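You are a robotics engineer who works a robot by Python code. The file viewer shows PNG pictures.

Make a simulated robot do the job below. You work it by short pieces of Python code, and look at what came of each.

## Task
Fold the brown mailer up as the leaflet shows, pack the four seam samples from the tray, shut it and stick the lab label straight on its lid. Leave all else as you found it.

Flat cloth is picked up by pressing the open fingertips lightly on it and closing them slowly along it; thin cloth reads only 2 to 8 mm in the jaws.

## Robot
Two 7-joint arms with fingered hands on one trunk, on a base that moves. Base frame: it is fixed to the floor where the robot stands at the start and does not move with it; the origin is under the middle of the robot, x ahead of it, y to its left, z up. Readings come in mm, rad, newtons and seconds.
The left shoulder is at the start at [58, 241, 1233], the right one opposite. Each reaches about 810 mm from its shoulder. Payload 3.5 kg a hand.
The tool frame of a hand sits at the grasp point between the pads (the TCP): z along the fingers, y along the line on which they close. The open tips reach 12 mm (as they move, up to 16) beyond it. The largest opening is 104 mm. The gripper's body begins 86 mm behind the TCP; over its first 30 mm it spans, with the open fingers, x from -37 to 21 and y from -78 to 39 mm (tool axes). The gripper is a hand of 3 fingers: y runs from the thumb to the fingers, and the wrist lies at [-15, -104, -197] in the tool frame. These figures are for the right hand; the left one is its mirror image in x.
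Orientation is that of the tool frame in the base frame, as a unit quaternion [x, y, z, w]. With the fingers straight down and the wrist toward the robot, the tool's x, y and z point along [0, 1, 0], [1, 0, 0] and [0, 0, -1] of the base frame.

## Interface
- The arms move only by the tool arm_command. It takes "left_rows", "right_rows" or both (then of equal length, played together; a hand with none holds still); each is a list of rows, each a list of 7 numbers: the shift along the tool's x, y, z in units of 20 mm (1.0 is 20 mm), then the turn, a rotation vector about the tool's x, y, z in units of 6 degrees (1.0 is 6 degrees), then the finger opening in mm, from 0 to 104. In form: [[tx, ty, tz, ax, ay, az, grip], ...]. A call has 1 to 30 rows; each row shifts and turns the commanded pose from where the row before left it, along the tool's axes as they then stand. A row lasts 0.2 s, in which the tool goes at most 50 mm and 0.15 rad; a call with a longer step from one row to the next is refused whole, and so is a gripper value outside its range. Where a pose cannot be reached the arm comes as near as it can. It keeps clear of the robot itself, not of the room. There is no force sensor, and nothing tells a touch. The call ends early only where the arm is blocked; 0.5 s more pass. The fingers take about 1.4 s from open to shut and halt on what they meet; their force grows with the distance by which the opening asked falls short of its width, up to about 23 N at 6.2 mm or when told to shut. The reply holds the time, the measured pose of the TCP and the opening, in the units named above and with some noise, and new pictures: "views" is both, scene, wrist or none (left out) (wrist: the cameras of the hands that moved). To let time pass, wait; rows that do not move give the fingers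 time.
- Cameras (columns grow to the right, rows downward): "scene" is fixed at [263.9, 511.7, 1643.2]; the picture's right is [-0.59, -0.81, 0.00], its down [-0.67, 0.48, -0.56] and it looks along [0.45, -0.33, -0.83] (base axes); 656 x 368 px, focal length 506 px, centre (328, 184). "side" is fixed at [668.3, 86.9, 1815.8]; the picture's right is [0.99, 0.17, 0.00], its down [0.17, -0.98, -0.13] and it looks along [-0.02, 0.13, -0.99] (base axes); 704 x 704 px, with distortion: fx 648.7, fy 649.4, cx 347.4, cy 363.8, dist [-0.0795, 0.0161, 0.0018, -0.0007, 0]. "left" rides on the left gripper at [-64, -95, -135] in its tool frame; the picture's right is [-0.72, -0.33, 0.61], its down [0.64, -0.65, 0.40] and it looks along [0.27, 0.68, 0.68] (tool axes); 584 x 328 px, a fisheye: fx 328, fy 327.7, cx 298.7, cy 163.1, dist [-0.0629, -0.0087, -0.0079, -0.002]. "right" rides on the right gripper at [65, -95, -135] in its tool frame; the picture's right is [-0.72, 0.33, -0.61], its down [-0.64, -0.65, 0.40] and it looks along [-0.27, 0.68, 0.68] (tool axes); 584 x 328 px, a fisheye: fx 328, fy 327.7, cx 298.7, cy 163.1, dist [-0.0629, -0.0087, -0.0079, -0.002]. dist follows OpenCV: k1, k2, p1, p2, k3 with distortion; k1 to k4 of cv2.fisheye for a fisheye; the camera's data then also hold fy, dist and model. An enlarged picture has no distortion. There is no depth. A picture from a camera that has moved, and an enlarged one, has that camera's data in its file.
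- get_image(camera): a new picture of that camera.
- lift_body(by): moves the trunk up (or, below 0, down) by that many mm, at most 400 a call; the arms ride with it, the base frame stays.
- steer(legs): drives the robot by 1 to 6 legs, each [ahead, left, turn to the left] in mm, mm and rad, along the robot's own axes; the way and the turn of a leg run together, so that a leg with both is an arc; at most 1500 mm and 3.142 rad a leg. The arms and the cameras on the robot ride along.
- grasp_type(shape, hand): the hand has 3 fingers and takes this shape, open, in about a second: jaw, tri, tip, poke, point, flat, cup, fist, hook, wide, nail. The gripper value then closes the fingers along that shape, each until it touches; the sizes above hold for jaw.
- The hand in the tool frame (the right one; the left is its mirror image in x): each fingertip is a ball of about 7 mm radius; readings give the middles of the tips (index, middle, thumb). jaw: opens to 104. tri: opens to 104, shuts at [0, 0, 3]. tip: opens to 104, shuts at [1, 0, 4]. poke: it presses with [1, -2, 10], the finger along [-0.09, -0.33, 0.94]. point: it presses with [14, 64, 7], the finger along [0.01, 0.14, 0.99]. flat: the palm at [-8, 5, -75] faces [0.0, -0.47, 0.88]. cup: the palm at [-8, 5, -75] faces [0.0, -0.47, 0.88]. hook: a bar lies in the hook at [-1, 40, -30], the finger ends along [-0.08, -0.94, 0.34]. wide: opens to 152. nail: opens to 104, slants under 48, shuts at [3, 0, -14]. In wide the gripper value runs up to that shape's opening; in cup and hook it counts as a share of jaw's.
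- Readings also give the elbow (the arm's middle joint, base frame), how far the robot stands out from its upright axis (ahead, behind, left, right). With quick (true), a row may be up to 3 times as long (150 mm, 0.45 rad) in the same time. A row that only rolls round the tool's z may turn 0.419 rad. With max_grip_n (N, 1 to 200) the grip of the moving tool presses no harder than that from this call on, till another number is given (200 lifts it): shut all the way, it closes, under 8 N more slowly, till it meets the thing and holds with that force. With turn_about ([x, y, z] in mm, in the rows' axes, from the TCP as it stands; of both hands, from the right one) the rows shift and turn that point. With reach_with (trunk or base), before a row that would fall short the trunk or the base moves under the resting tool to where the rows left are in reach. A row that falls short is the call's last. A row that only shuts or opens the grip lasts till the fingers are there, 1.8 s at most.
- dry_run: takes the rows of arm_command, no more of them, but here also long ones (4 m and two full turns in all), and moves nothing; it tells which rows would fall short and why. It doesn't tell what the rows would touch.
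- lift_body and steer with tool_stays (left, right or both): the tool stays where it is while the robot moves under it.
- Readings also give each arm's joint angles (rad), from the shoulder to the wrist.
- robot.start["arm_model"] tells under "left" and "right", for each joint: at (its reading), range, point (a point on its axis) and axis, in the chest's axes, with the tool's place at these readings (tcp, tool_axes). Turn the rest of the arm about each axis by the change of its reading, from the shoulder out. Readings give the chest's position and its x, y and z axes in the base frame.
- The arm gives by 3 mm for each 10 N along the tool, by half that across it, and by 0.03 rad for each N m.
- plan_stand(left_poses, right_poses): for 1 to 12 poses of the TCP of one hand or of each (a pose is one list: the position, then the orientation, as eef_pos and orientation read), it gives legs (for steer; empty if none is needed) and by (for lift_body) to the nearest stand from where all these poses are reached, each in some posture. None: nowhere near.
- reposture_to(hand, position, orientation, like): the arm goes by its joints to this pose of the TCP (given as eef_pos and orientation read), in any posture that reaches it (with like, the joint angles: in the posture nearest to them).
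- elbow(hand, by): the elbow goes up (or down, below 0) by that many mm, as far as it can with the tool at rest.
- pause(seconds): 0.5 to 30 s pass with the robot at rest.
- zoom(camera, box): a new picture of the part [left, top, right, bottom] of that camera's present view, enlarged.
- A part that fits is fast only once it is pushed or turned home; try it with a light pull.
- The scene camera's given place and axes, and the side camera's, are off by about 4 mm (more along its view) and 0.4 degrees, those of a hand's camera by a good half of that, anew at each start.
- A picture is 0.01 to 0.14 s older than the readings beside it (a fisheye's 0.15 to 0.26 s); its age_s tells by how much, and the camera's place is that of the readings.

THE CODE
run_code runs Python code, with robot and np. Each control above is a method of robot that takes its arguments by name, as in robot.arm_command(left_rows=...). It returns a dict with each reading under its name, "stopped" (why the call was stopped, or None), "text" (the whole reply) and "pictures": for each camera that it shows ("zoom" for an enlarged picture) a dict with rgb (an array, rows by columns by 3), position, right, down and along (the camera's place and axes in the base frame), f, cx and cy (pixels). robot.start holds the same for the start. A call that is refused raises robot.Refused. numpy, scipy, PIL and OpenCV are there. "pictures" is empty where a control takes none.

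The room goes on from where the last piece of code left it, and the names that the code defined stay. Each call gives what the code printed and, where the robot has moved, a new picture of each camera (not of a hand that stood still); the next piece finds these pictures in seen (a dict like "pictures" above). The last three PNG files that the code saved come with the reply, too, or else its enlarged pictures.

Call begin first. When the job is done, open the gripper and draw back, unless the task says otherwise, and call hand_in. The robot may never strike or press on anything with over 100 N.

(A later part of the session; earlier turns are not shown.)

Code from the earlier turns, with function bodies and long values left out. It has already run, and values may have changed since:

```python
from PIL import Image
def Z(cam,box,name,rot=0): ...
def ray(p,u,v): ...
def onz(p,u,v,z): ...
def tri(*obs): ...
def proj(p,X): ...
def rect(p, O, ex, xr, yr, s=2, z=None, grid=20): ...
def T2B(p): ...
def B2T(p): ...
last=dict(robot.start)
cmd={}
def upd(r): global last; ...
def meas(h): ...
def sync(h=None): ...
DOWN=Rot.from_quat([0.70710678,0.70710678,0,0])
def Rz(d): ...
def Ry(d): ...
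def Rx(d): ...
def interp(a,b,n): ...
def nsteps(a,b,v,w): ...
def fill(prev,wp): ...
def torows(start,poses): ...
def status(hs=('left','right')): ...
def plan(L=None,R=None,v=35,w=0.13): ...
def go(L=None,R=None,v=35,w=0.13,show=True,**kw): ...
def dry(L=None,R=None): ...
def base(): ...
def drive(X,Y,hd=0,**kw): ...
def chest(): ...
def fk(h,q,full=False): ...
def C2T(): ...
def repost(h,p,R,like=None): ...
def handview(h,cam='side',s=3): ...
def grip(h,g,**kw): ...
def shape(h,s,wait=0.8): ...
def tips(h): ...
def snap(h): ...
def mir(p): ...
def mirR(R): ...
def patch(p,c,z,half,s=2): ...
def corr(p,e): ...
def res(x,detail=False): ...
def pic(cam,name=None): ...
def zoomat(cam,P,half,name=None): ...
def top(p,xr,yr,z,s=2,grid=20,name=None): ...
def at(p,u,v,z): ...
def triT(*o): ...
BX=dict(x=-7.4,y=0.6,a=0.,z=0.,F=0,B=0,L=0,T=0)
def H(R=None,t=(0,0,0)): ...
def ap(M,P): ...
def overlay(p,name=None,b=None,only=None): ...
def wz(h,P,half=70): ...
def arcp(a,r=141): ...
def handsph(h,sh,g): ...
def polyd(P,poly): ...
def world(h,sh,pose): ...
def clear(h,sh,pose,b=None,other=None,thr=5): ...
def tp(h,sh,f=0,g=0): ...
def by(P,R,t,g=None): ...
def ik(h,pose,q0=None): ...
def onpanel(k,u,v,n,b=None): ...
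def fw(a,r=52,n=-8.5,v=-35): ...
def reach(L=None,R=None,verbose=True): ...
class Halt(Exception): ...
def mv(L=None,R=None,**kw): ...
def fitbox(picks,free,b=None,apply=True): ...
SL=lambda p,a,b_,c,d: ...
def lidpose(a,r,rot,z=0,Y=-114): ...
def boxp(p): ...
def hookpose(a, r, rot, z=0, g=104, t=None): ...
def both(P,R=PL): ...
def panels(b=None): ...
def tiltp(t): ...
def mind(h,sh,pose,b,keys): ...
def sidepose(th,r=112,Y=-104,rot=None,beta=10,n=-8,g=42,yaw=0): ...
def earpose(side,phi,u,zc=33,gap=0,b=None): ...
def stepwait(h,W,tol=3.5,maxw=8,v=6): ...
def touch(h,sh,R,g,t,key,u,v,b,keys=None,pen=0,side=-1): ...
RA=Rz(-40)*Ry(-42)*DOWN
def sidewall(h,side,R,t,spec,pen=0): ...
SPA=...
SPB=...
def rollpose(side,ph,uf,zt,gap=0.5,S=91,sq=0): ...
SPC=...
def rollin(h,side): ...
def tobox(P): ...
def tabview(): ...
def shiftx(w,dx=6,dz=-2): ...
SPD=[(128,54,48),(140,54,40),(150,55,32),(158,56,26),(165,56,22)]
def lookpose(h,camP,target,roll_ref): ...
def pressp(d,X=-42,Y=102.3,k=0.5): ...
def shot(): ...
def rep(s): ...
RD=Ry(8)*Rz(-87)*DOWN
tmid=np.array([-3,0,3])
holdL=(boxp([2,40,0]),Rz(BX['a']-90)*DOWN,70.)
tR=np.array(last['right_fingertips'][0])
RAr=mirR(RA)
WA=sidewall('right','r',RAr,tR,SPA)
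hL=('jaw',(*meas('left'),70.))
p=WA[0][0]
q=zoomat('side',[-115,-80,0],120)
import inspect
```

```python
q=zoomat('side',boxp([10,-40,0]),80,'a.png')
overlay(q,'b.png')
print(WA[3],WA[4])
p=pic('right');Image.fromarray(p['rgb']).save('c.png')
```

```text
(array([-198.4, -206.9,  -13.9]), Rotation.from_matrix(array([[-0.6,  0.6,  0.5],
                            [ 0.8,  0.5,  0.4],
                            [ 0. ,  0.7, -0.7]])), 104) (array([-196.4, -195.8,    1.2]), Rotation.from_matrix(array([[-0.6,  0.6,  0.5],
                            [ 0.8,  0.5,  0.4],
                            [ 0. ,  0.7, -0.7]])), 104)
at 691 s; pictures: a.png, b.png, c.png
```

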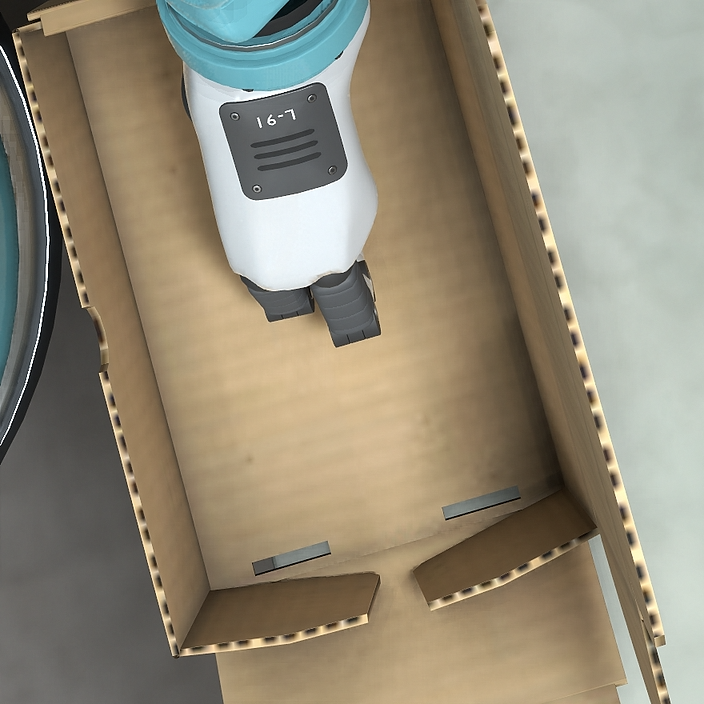

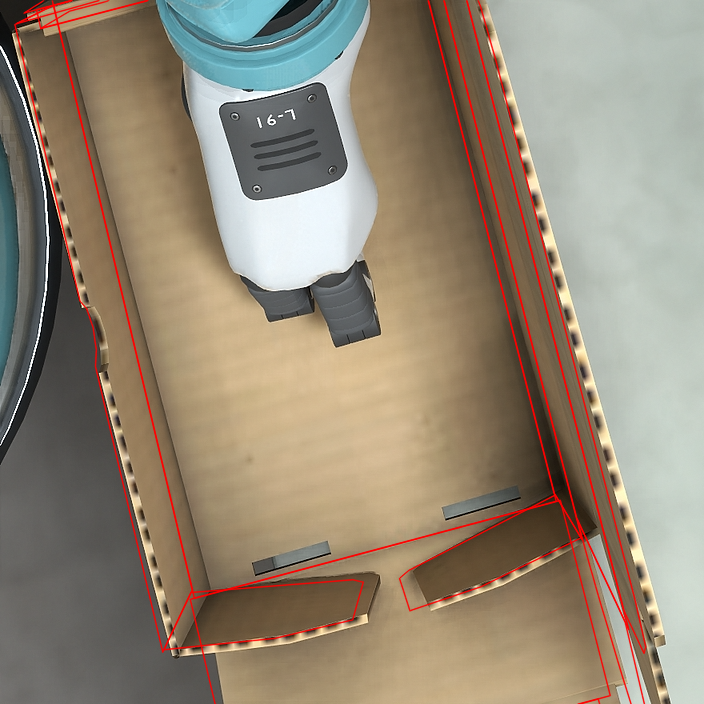

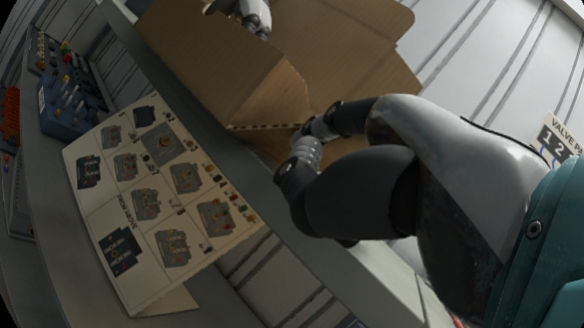

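```python
pk=SL(q,None,None,(292,558),(481,503))+[(q,'F',(68,105.5,0),(174,655)),(q,'F',(68,-105.5,0),(16,29)),(q,'F',(68,11,0),(101,372)),(q,'F',(68,-11,0),(82,307)),(q,'Sr',(68.5,68.2,0),(626,683))]
BX['Sr']=35
fitbox(pk,['x','y','a','F','Sr'])
overlay(q,'b.png');print(BX)
```

```text
{'x': -112.5, 'y': -7.9, 'a': 1.1, 'F': 83.2, 'Sr': 40.2} res [-1. -0.  0.  0. -1.  1. -1.  1.  0. -1.  3. -1.  0. -0.]
{'x': -112.5, 'y': -7.9, 'a': 1.1, 'z': 0.0, 'F': 83.2, 'B': 85.6, 'L': 1.8, 'T': 0, 'FEl': 89, 'BEl': 89, 'Sl': 90, 'Pl': 80, 'Il': 100, 'LFl': 0, 'FEr': 81.2, 'BEr': 79.3, 'Sr': 40.2, 'Pr': 0, 'Ir': 0, 'LFr': 0, 'tilt': 0}
at 691 s; pictures: b.png
```

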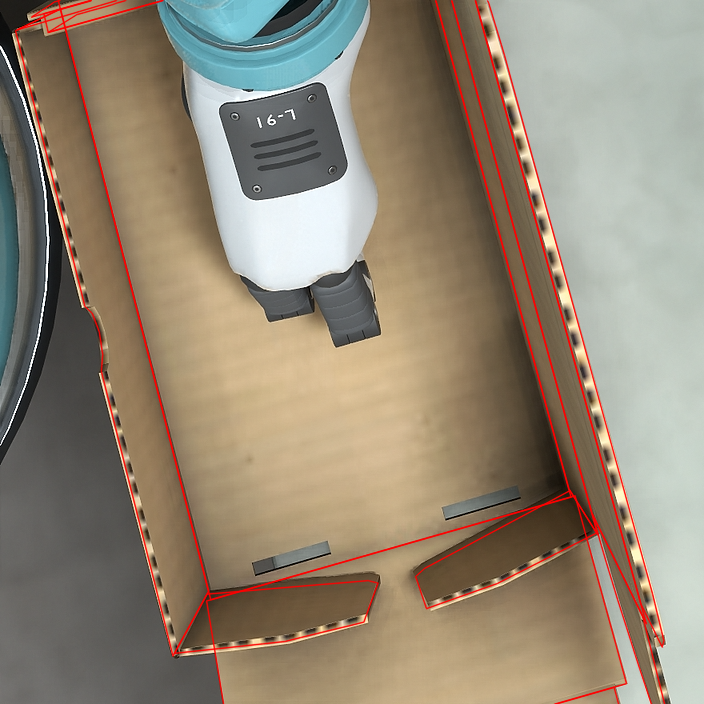

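```python
WA=sidewall('right','r',RAr,tR,SPA)
for w,s in zip(WA,SPA):
    b=dict(BX,Sr=s[0])
    print(s[0],w[0],clear('right','point',w,b,('jaw',meas('left')[:2]+(70,))))
mv(R=WA[4:6],v=5)
q=zoomat('side',boxp([10,-40,0]),80,'a.png');overlay(q,'b.png',b=dict(BX,Sr=70))
```

```text
0 [-197.  -211.   -62.5] Sr-I2 0.0; Pr-I2 3.7
10 [-195.9 -214.5  -51.2] Sr-I2 0.0; Pr-I2 2.5; Ir-I2 4.5
25 [-193.9 -214.7  -32.3] Sr-I2 0.1; Pr-I2 1.2; Ir-I2 2.0
40 [-192.  -208.7  -14. ] Sr-I2 0.2; Pr-I2 0.1; Ir-I2 0.6
55 [-190.3 -197.5    1.2] Sr-I3 0.1; Pr-I2 0.1; Ir-I2 0.8
70 [-187.5 -185.3   10.8] Sr-I3 0.1; Pr-I3 2.4; Ir-I2 4.0
82 [-185.7 -173.9   15.9] Sr-I3 0.1; Pr-I3 3.5
90 [-183.9 -165.7   17.7] FEr-I3 -1.2; Sr-I3 0.1; Pr-I3 4.0
right pos [-188.2 -184.2   13.4] err [-0.7  1.2  2.6] rot err deg [ 0.1 -0.   0. ] grip 96.2 J [-0.56, 0.37, 0.07, 2.08, 1.86, -0.56, -1.63]
at 693 s; pictures: scene, right, side, a.png, b.png
```

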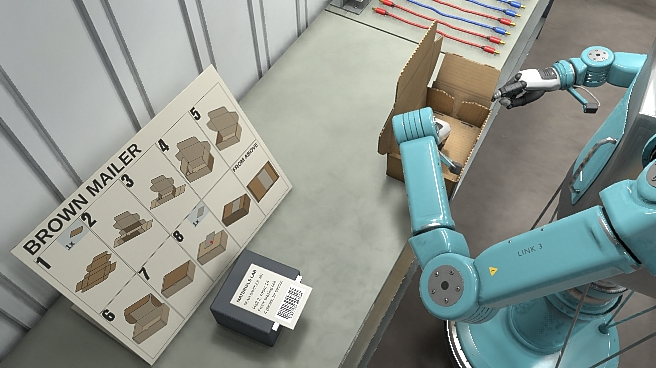

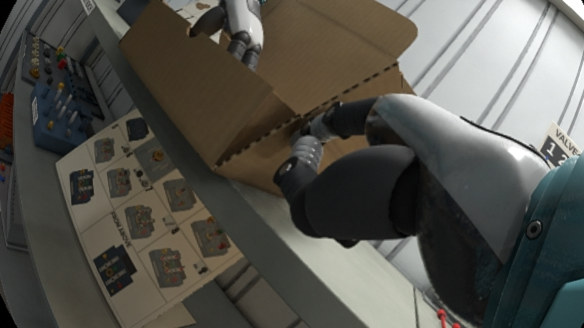

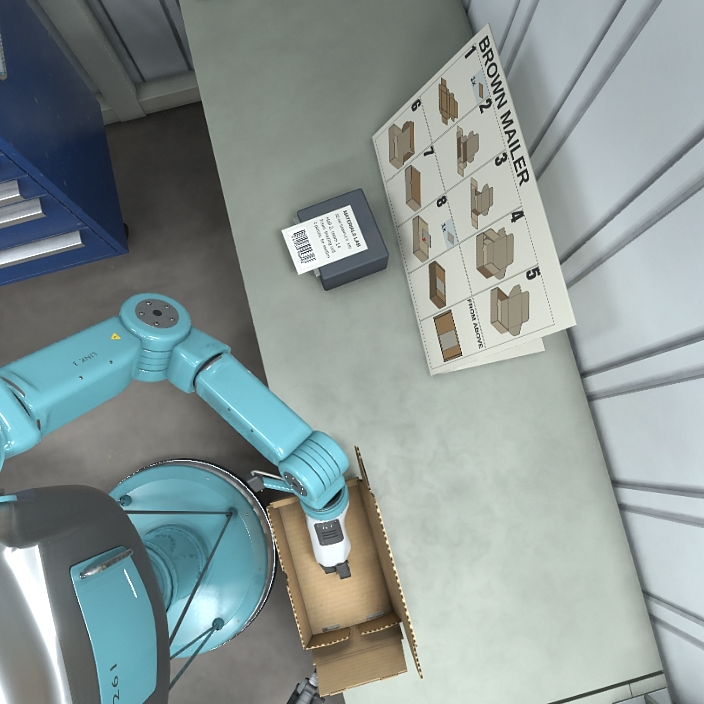

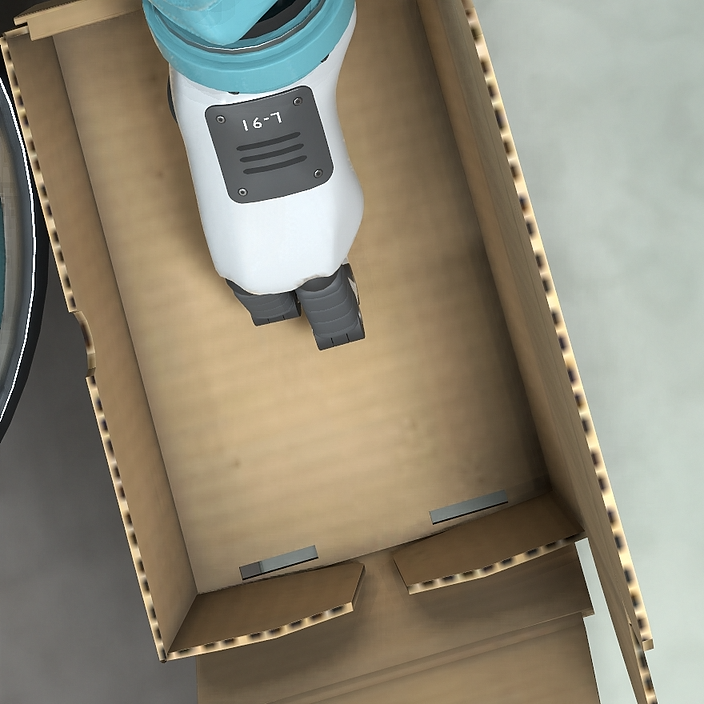

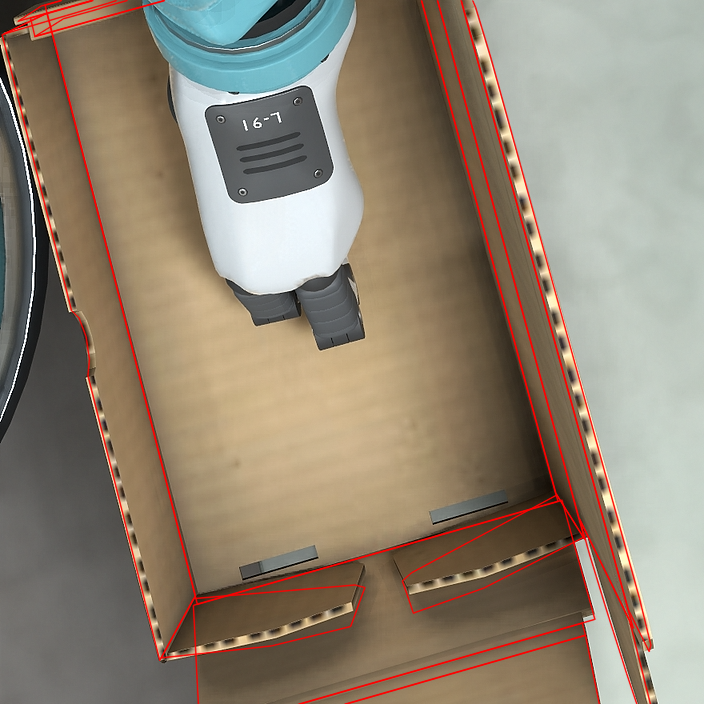

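```python
BX.update(FEr=89,BEr=89)
mv(R=WA[6:],v=5)
q=zoomat('side',boxp([10,-40,0]),80,'a.png');overlay(q,'a.png',b=dict(BX,Sr=90))
mv(R=WA[3:7][::-1],v=8)
q=zoomat('side',boxp([10,-70,0]),100);overlay(q,'b.png',b=dict(BX,Sr=54))
```

```text
right pos [-184.7 -166.6   20.4] err [-0.9 -0.9  2.7] rot err deg [ 0.3 -0.2 -0.1] grip 96.2 J [-0.55, 0.39, 0.0, 2.13, 1.78, -0.48, -1.56]
right pos [-191.2 -207.4  -10.7] err [0.8 1.3 3.3] rot err deg [ 0.1 -0.   0. ] grip 96.2 J [-0.54, 0.34, 0.14, 1.96, 1.97, -0.67, -1.77]
at 697 s; pictures: scene, right, side, a.png, b.png
```

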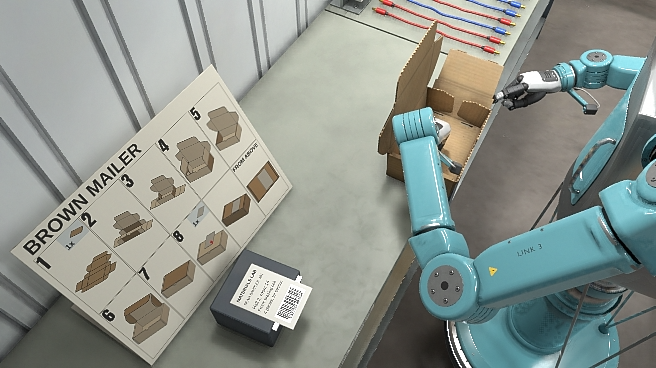

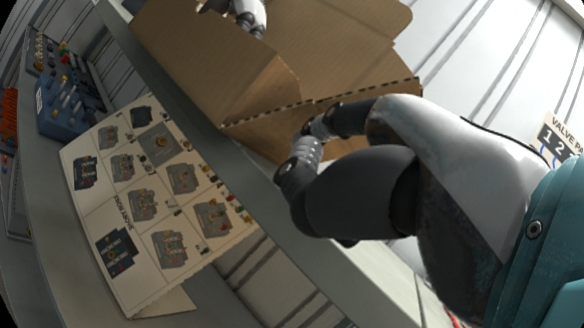

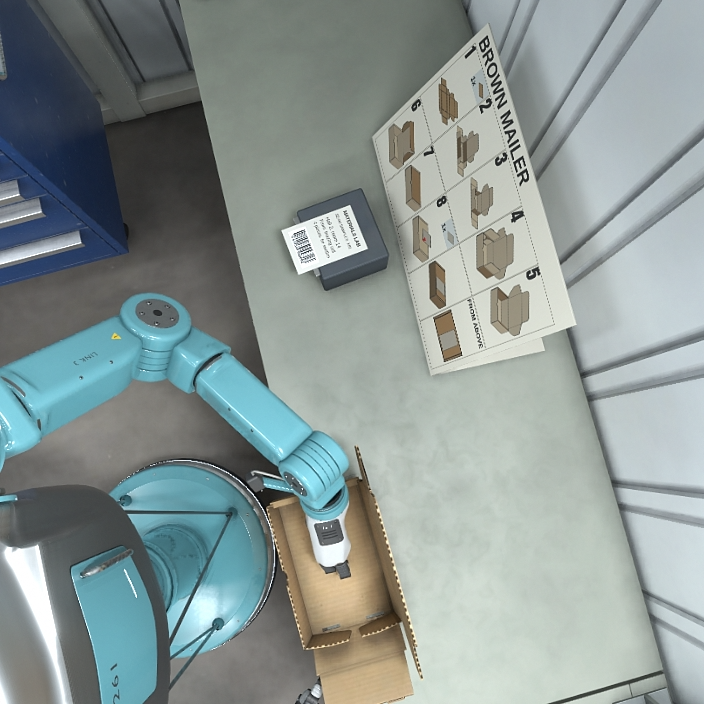

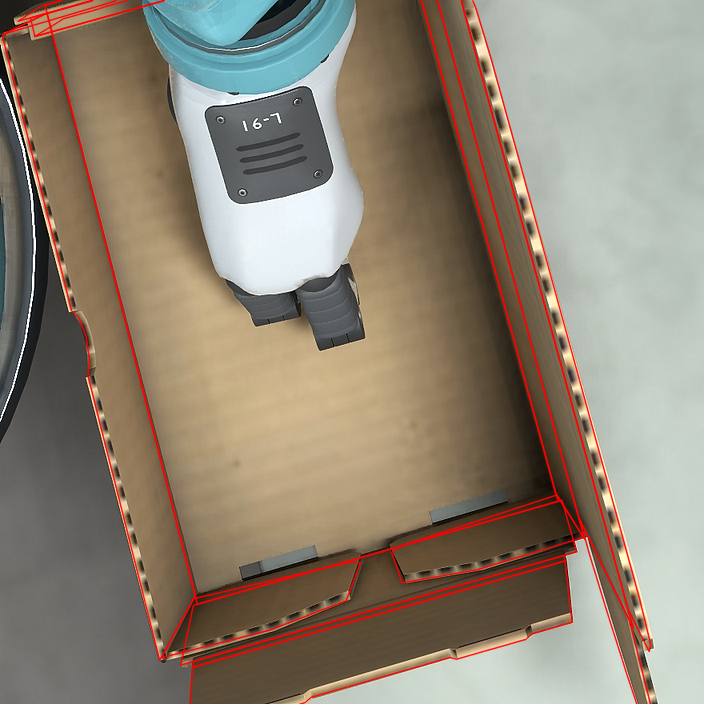

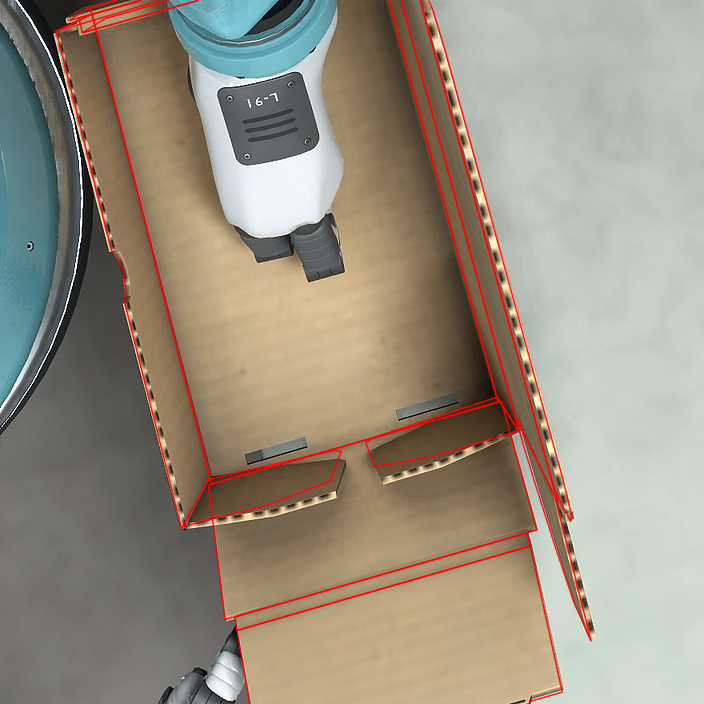

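```python
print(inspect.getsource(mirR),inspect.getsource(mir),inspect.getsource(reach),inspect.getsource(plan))
BX['Sr']=54
RB1r=mirR(Rz(-72)*Ry(-38)*DOWN);RB2r=mirR(Rz(-72)*Ry(-28)*DOWN)
print(tR,RB1r.as_matrix())
WB0=sidewall('right','r',RB1r,tR,[(44,0,'I',50,0)])
WB=sidewall('right','r',RB1r,tR,SPB[:-1])+sidewall('right','r',RB2r,tR,SPB[-1:])
oth=('jaw',meas('left')[:2]+(70,))
for w,s in zip(WB0+WB,[(54,0)]+SPB):
    b=dict(BX,Sr=s[0],Pr=s[1]/2,Ir=s[1]/2)
    print(s[:2],w[0],clear('right','point',w,b,oth))
c=cmd['right']
path=[(c[0]+[-25,-35,0],None,None),(np.array([-200,-290,70.]),RB1r,None),(WB0[0][0]+[0,-20,5],RB1r,None),WB0[0]]
for w in plan(None,path,10,0.1)['right'][::3]: print(w[0],clear('right','point',w,None,oth))
print(reach(None,path+WB))
```

```text
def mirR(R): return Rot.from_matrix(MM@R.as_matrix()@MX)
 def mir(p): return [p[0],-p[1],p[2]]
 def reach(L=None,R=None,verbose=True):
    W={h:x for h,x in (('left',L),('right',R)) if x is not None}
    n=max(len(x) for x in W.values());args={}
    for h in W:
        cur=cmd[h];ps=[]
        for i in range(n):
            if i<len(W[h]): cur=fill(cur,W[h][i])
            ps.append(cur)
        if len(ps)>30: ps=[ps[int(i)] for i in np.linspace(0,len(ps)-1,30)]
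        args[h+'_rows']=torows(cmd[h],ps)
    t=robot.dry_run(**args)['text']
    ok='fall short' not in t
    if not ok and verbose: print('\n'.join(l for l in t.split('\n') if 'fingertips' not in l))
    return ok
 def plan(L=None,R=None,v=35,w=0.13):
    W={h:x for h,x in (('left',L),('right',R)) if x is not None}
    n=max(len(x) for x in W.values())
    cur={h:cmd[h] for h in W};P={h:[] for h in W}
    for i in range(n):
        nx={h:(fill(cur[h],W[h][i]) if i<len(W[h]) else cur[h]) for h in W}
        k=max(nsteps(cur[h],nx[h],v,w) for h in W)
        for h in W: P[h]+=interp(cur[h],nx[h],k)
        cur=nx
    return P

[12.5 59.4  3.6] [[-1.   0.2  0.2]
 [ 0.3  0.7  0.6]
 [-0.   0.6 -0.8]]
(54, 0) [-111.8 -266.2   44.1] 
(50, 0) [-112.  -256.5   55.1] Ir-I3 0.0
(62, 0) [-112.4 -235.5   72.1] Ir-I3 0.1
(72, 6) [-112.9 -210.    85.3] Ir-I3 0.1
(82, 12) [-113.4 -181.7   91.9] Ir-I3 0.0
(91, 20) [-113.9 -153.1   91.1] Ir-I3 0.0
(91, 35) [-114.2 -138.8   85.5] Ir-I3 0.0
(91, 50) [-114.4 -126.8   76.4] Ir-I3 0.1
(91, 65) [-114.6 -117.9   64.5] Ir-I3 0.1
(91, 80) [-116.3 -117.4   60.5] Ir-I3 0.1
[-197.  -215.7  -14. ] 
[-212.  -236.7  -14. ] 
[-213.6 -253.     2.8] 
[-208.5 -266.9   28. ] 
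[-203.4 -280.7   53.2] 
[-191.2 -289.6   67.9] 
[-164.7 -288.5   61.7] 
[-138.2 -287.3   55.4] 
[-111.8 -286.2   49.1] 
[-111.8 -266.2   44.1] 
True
at 697 s; pictures: scene, side
```

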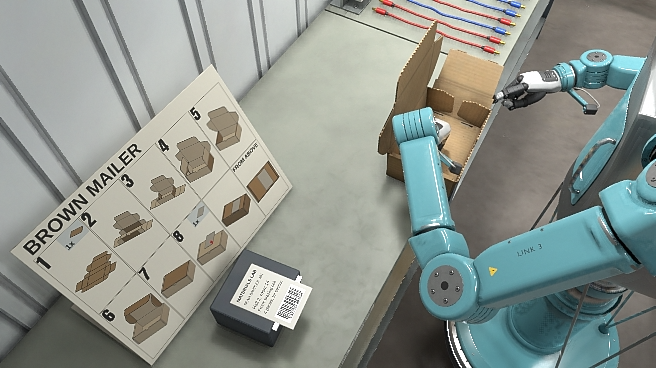

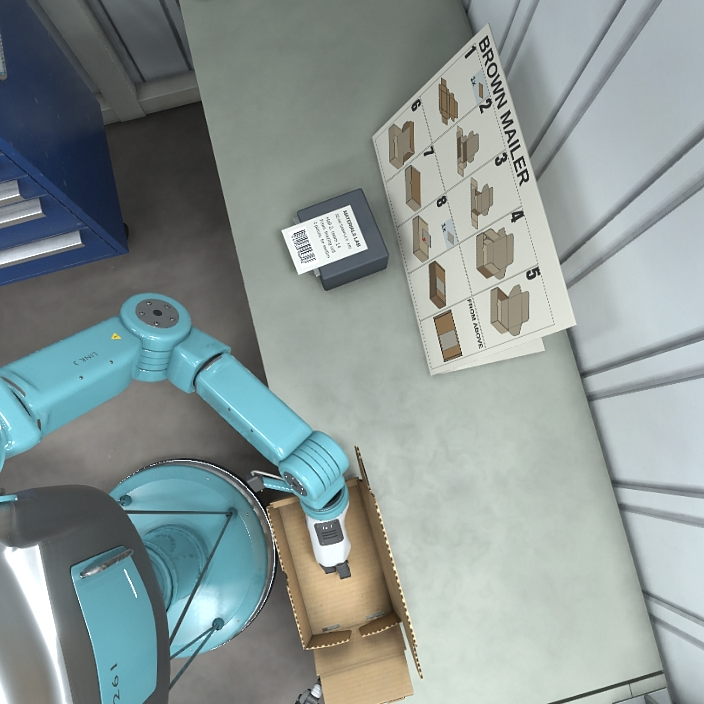

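```python
mv(R=path,v=20)
mv(R=WB[:5],v=7)
q=zoomat('side',boxp([10,-70,0]),100);overlay(q,'a.png',b=dict(BX,Sr=91,Pr=10,Ir=10))
```

```text
right pos [-111.2 -265.5   46.7] err [0.5 0.7 2.6] rot err deg [-0.  -0.  -0.1] grip 96.2 J [0.06, 0.8, -0.05, 1.58, 2.12, -1.19, -1.59]
right pos [-113.8 -152.5   93.9] err [0.1 0.6 2.8] rot err deg [-0.  -0.  -0.1] grip 0.0 J [0.12, 0.77, -0.23, 1.95, 1.89, -0.9, -1.23]
at 706 s; pictures: scene, right, side, a.png
```

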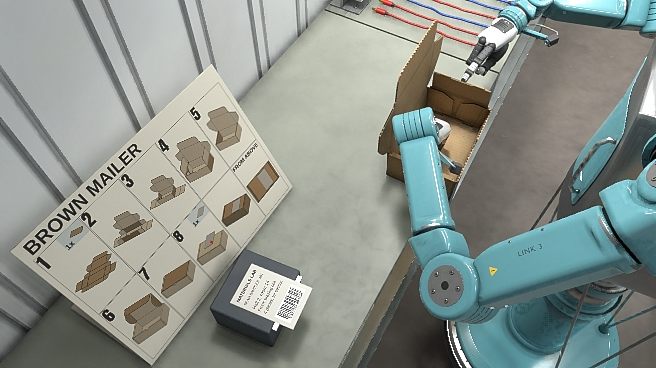

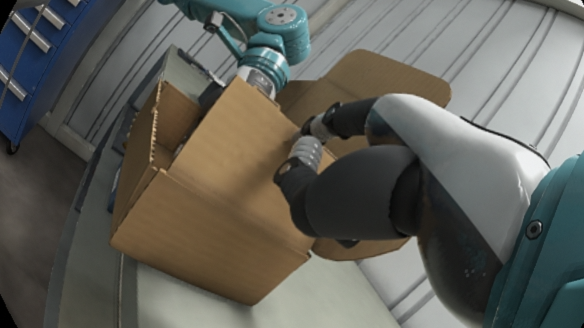

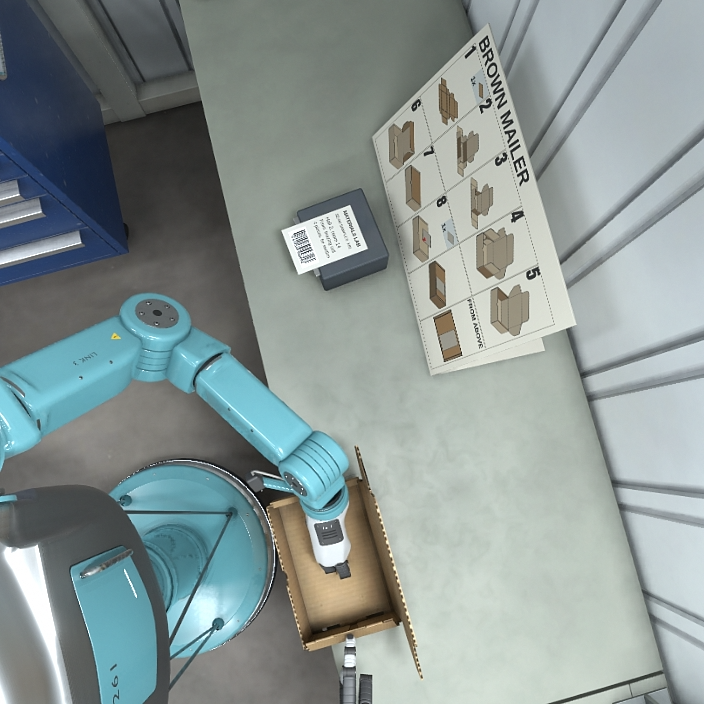

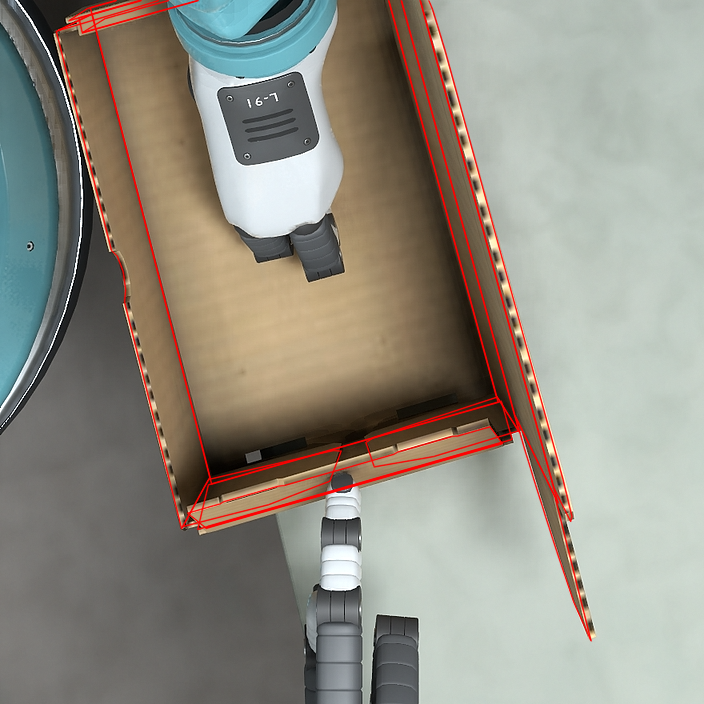

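```python
mv(R=WB[5:],v=5)
q=zoomat('side',boxp([10,-70,0]),100);overlay(q,'a.png',b=dict(BX,Sr=91,Pr=40,Ir=40))
mv(R=WB[1:-1][::-1]+[(WB[0][0]+[0,-10,15],None,None)],v=12)
q=zoomat('side',boxp([10,-70,0]),100);overlay(q,'b.png',b=dict(BX,Sr=56,Pr=22,Ir=22))
```

```text
right pos [-116.3 -115.7   62.2] err [-0.   1.7  1.7] rot err deg [ 0.  -0.  -0.1] grip 0.0 J [0.24, 0.75, -0.44, 2.0, 1.55, -0.84, -0.95]
right pos [-112.5 -266.4   72.4] err [-0.6  0.   2.3] rot err deg [ 0.2 -0.1 -0.1] grip 96.0 J [0.04, 0.84, -0.02, 1.66, 2.14, -1.17, -1.52]
at 714 s; pictures: scene, right, side, a.png, b.png
```

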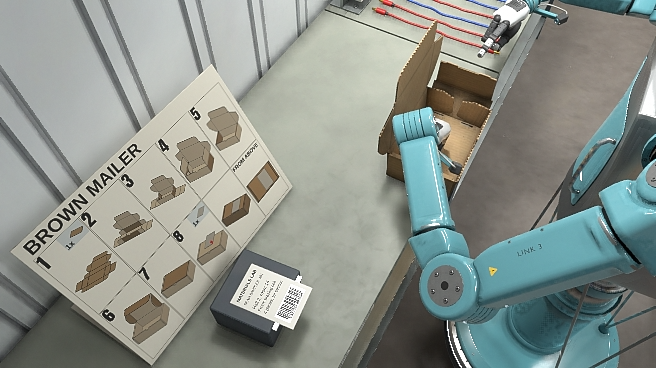

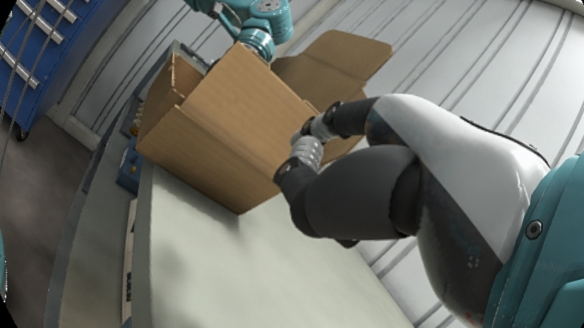

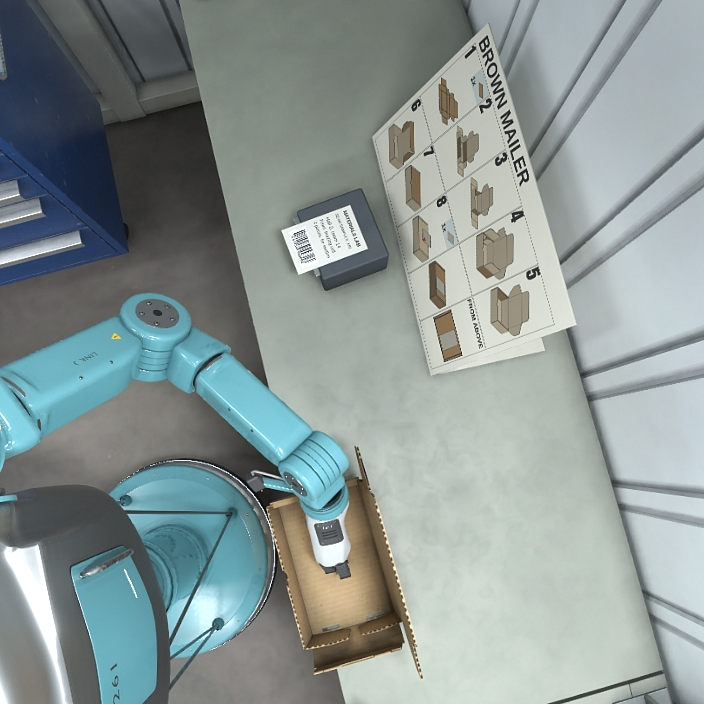

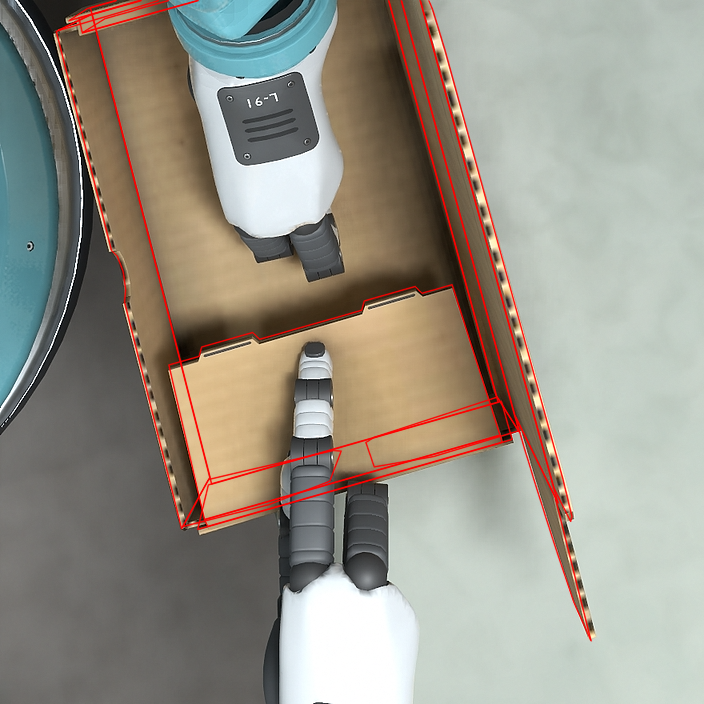

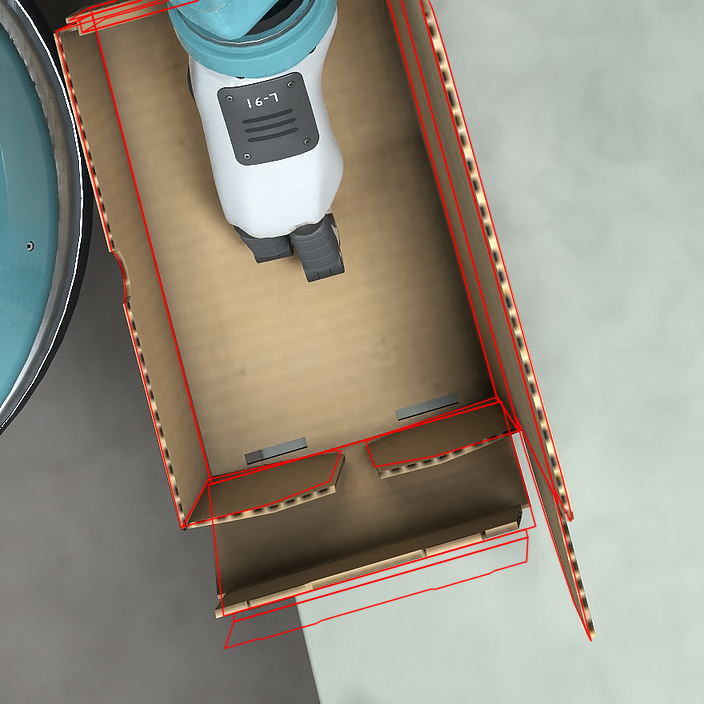

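```python
BX.update(Sr=62,Pr=22,Ir=22)
RH=cmd['left'][1];print(RH.as_matrix(),cmd['left'][0])
for Y in (40,45,50,53):
    print(Y,clear('left','jaw',(boxp([2,Y,14]),RH,30),thr=12))
oth=('jaw',(boxp([2,50,14]),RH,30))
WI=rollin('right','r')
for w,s in zip(WI,((52,40),(62,45),(72,50),(82,55))):
    print(s,w[0],w[2],clear('right','jaw',w,dict(BX,Sr=s[0],Pr=s[1]/2,Ir=s[1]/2),oth))
WC=[]
for s in SPC[:4]:
    w,b,t=rollpose('r',*s);WC.append(w);print(s,w[0],round(w[2],1),round(t),clear('right','jaw',w,b,oth))
for s in SPD:
    w,b,t=rollpose('r',*s,gap=1.5);w=shiftx(w);print(s,w[0],round(w[2],1),round(t),clear('right','jaw',w,b,oth))
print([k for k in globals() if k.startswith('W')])
```

```text
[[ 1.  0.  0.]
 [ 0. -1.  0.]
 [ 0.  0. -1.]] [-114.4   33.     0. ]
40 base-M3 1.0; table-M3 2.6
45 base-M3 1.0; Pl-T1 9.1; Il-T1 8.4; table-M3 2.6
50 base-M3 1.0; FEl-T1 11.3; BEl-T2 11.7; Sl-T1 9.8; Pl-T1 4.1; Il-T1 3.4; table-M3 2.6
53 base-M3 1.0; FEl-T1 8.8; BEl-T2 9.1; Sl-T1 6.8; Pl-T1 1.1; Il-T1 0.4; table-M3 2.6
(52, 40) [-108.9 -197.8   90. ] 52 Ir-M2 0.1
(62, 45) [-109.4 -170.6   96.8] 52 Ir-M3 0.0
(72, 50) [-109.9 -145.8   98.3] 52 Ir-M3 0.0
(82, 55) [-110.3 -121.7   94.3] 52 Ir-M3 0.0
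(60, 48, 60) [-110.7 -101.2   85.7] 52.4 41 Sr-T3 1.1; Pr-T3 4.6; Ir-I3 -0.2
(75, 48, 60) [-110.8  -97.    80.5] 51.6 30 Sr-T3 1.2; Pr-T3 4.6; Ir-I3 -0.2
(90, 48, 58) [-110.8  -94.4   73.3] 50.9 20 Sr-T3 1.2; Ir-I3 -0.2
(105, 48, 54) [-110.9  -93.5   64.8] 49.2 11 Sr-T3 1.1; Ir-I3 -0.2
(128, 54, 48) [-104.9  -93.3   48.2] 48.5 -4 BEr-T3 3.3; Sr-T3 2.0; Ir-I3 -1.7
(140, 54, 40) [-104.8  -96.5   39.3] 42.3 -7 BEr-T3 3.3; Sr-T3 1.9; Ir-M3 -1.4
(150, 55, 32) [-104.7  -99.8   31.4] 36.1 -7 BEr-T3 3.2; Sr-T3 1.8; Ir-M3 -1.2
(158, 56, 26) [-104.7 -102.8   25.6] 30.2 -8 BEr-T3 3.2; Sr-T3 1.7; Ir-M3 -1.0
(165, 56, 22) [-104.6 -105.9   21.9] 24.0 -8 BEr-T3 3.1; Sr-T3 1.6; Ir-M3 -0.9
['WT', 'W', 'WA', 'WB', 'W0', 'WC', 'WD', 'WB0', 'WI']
at 714 s; pictures: none, as the robot has not moved
```

```python
for ph in (60,75,90,105,120,140):
    print(ph,clear('left','jaw',(boxp([2,44,14]),RH,30),dict(BX,Sr=91,Pr=ph/2,Ir=ph/2),thr=12))
c=cmd['left']
mv(L=[(c[0]+[0,0,22],None,None)],v=8)
mv(L=[(boxp([2,44,22]),None,30)],v=8);upd(robot.pause(seconds=0.8))
mv(L=[(boxp([2,44,0]),None,30)],v=5)
# right hand: back and to jaw
c=cmd['right']
mv(R=[(c[0]+[0,-15,50],None,None)],v=15)
shape('right','jaw',1.5)
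pre=(WI[0][0]+[0,-25,5],WI[0][1],52)
for w in plan(None,[pre,WI[0]],10,0.1)['right'][::2]: print(w[0],clear('right','jaw',w,None,oth))
print(reach(None,[pre]+WI+WC))
```

```text
60 base-M3 1.0; Pl-T1 10.1; Il-T1 9.4; table-M3 2.6
75 base-M3 1.0; Pl-T1 10.1; Il-T1 9.4; table-M3 2.6
90 base-M3 1.0; Pl-T1 10.1; Il-T1 9.4; table-M3 2.6
105 base-M3 1.0; Pl-T1 10.1; Il-T1 9.4; table-M3 2.6
120 base-M3 1.0; Pl-T1 10.1; Il-T1 9.4; table-M3 2.6
140 base-M3 1.0; Pl-T1 10.1; Il-T1 9.4; table-M3 2.6
left pos [-114.3   34.4   24.7] err [0.2 1.4 2.7] rot err deg [-0.2  0.  -0.1] grip 67.7 J [0.78, 0.49, -0.98, 1.81, 1.16, -1.22, -0.61]
left pos [-111.6   36.9   23.7] err [-0.3  0.8  1.7] rot err deg [-0.2  0.  -0.1] grip 41.0 J [0.79, 0.49, -0.97, 1.8, 1.17, -1.22, -0.62]
left pos [-110.4   36.2   15.2] err [ 0.9  0.  15.2] rot err deg [-0.1 -0.1 -0.1] grip 32.1 J [0.78, 0.48, -0.98, 1.76, 1.17, -1.2, -0.65]
right pos [-113.7 -280.9  121.1] err [-1.8  0.6  1. ] rot err deg [ 0.2 -0.1 -0.1] grip 96.0 J [0.02, 0.93, 0.06, 1.74, 2.21, -1.17, -1.43]
[-111.5 -273.1  116.5] 
[-110.6 -256.3  109.3] 
[-109.7 -239.6  102.2] 
[-108.9 -222.8   95. ] 
[-108.9 -206.2   91.7] 
True
at 722 s; pictures: scene, right, left, side
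```

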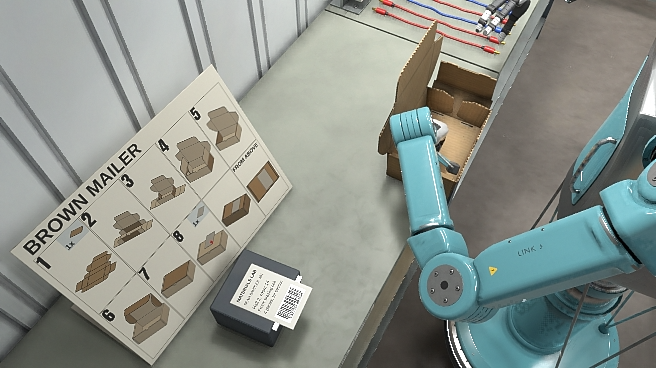

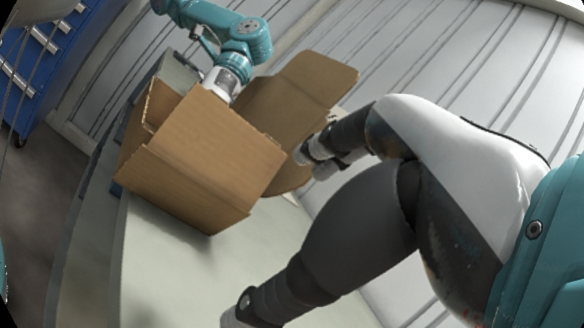

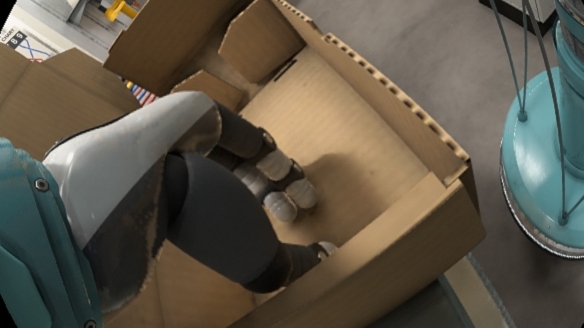

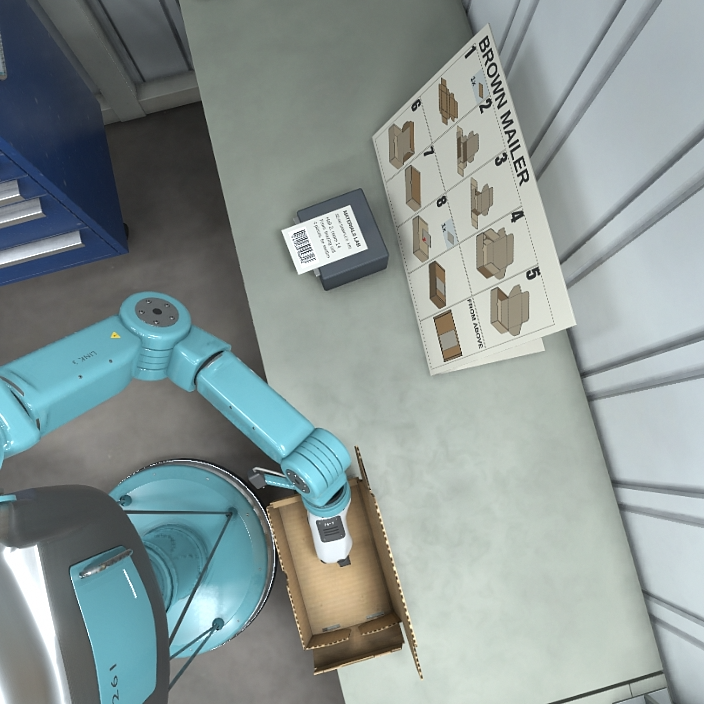

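```python
mv(R=[pre],v=15);upd(robot.pause(seconds=0.8))
mv(R=WI,v=7)
mv(R=WC[:3],v=5,w=0.06)
q=zoomat('side',boxp([10,-70,0]),100);overlay(q,'a.png',b=dict(BX,Sr=91,Pr=45,Ir=45))
```

```text
right pos [-110.5 -222.4   97.2] err [-1.7  0.4  2.2] rot err deg [ 0.  -0.2  0.1] grip 54.7 J [0.37, 0.76, -0.24, 1.5, 2.15, -1.47, -1.54]
right pos [-110.5 -121.4   96.2] err [-0.2  0.3  1.9] rot err deg [ 0.  -0.2  0.1] grip 52.1 J [0.4, 0.64, -0.38, 1.67, 2.0, -1.25, -1.39]
right pos [-110.9  -93.4   76.9] err [-0.1  0.9  3.6] rot err deg [ 0.  -0.1 -0. ] grip 51.7 J [0.58, 0.66, -0.62, 1.84, 1.6, -1.18, -1.0]
at 731 s; pictures: scene, right, side, a.png
```

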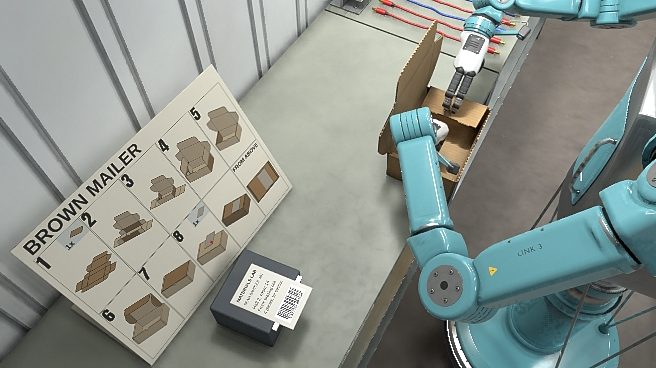

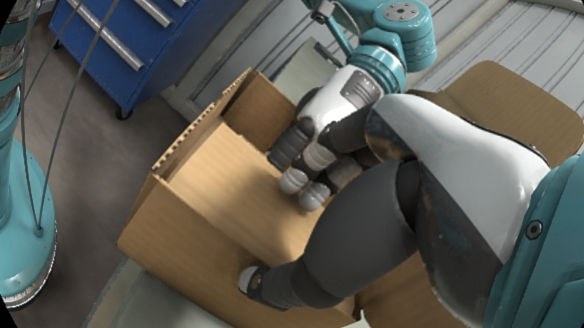

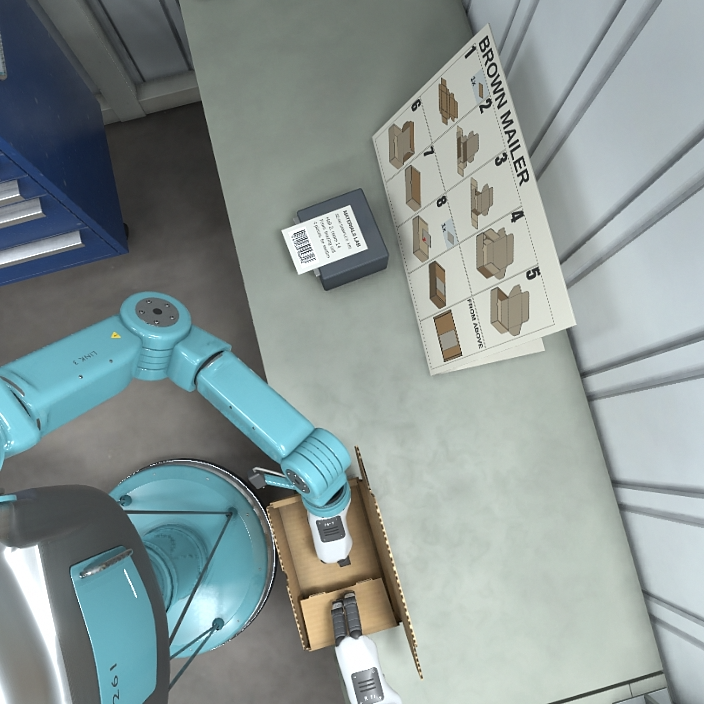

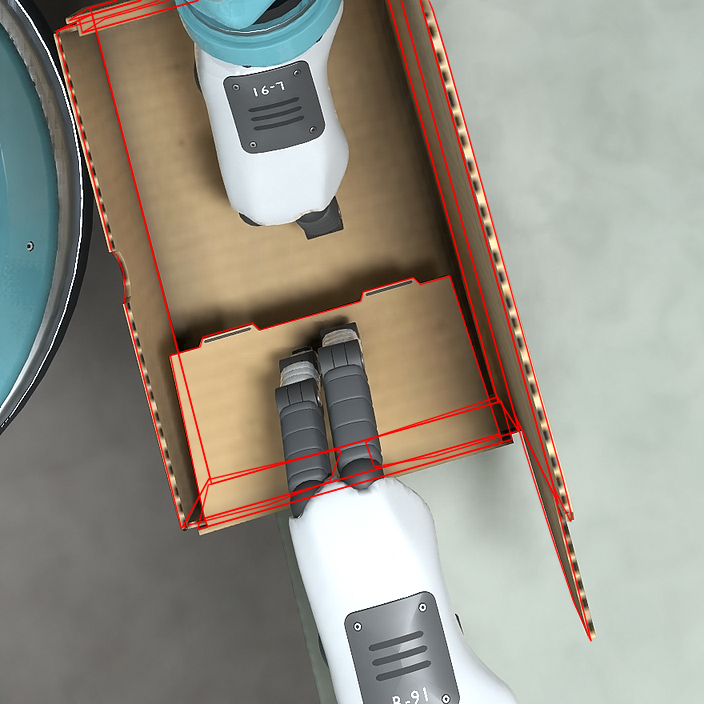

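```python
mv(R=WC[3:],v=5,w=0.06)
WD=[shiftx(rollpose('r',*s,gap=1.5)[0]) for s in SPD]
print(reach(None,WD))
ok=stepwait('right',WD[:3])
q=zoomat('side',boxp([10,-70,0]),100);overlay(q,'a.png',b=dict(BX,Sr=91,Pr=75,Ir=75))
```

```text
right pos [-109.9  -93.8   68.2] err [ 0.9 -0.2  3.4] rot err deg [ 0.1 -0.3 -0.2] grip 46.1 J [0.65, 0.65, -0.7, 1.88, 1.45, -1.22, -0.86]
True
right pos [-104.4  -99.1   33.3] err [0.3 0.6 1.9] rot err deg [-0.  -0.2  0. ] grip 35.3 J [0.78, 0.56, -0.89, 1.84, 1.17, -1.38, -0.67]
at 736 s; pictures: scene, right, side, a.png
```

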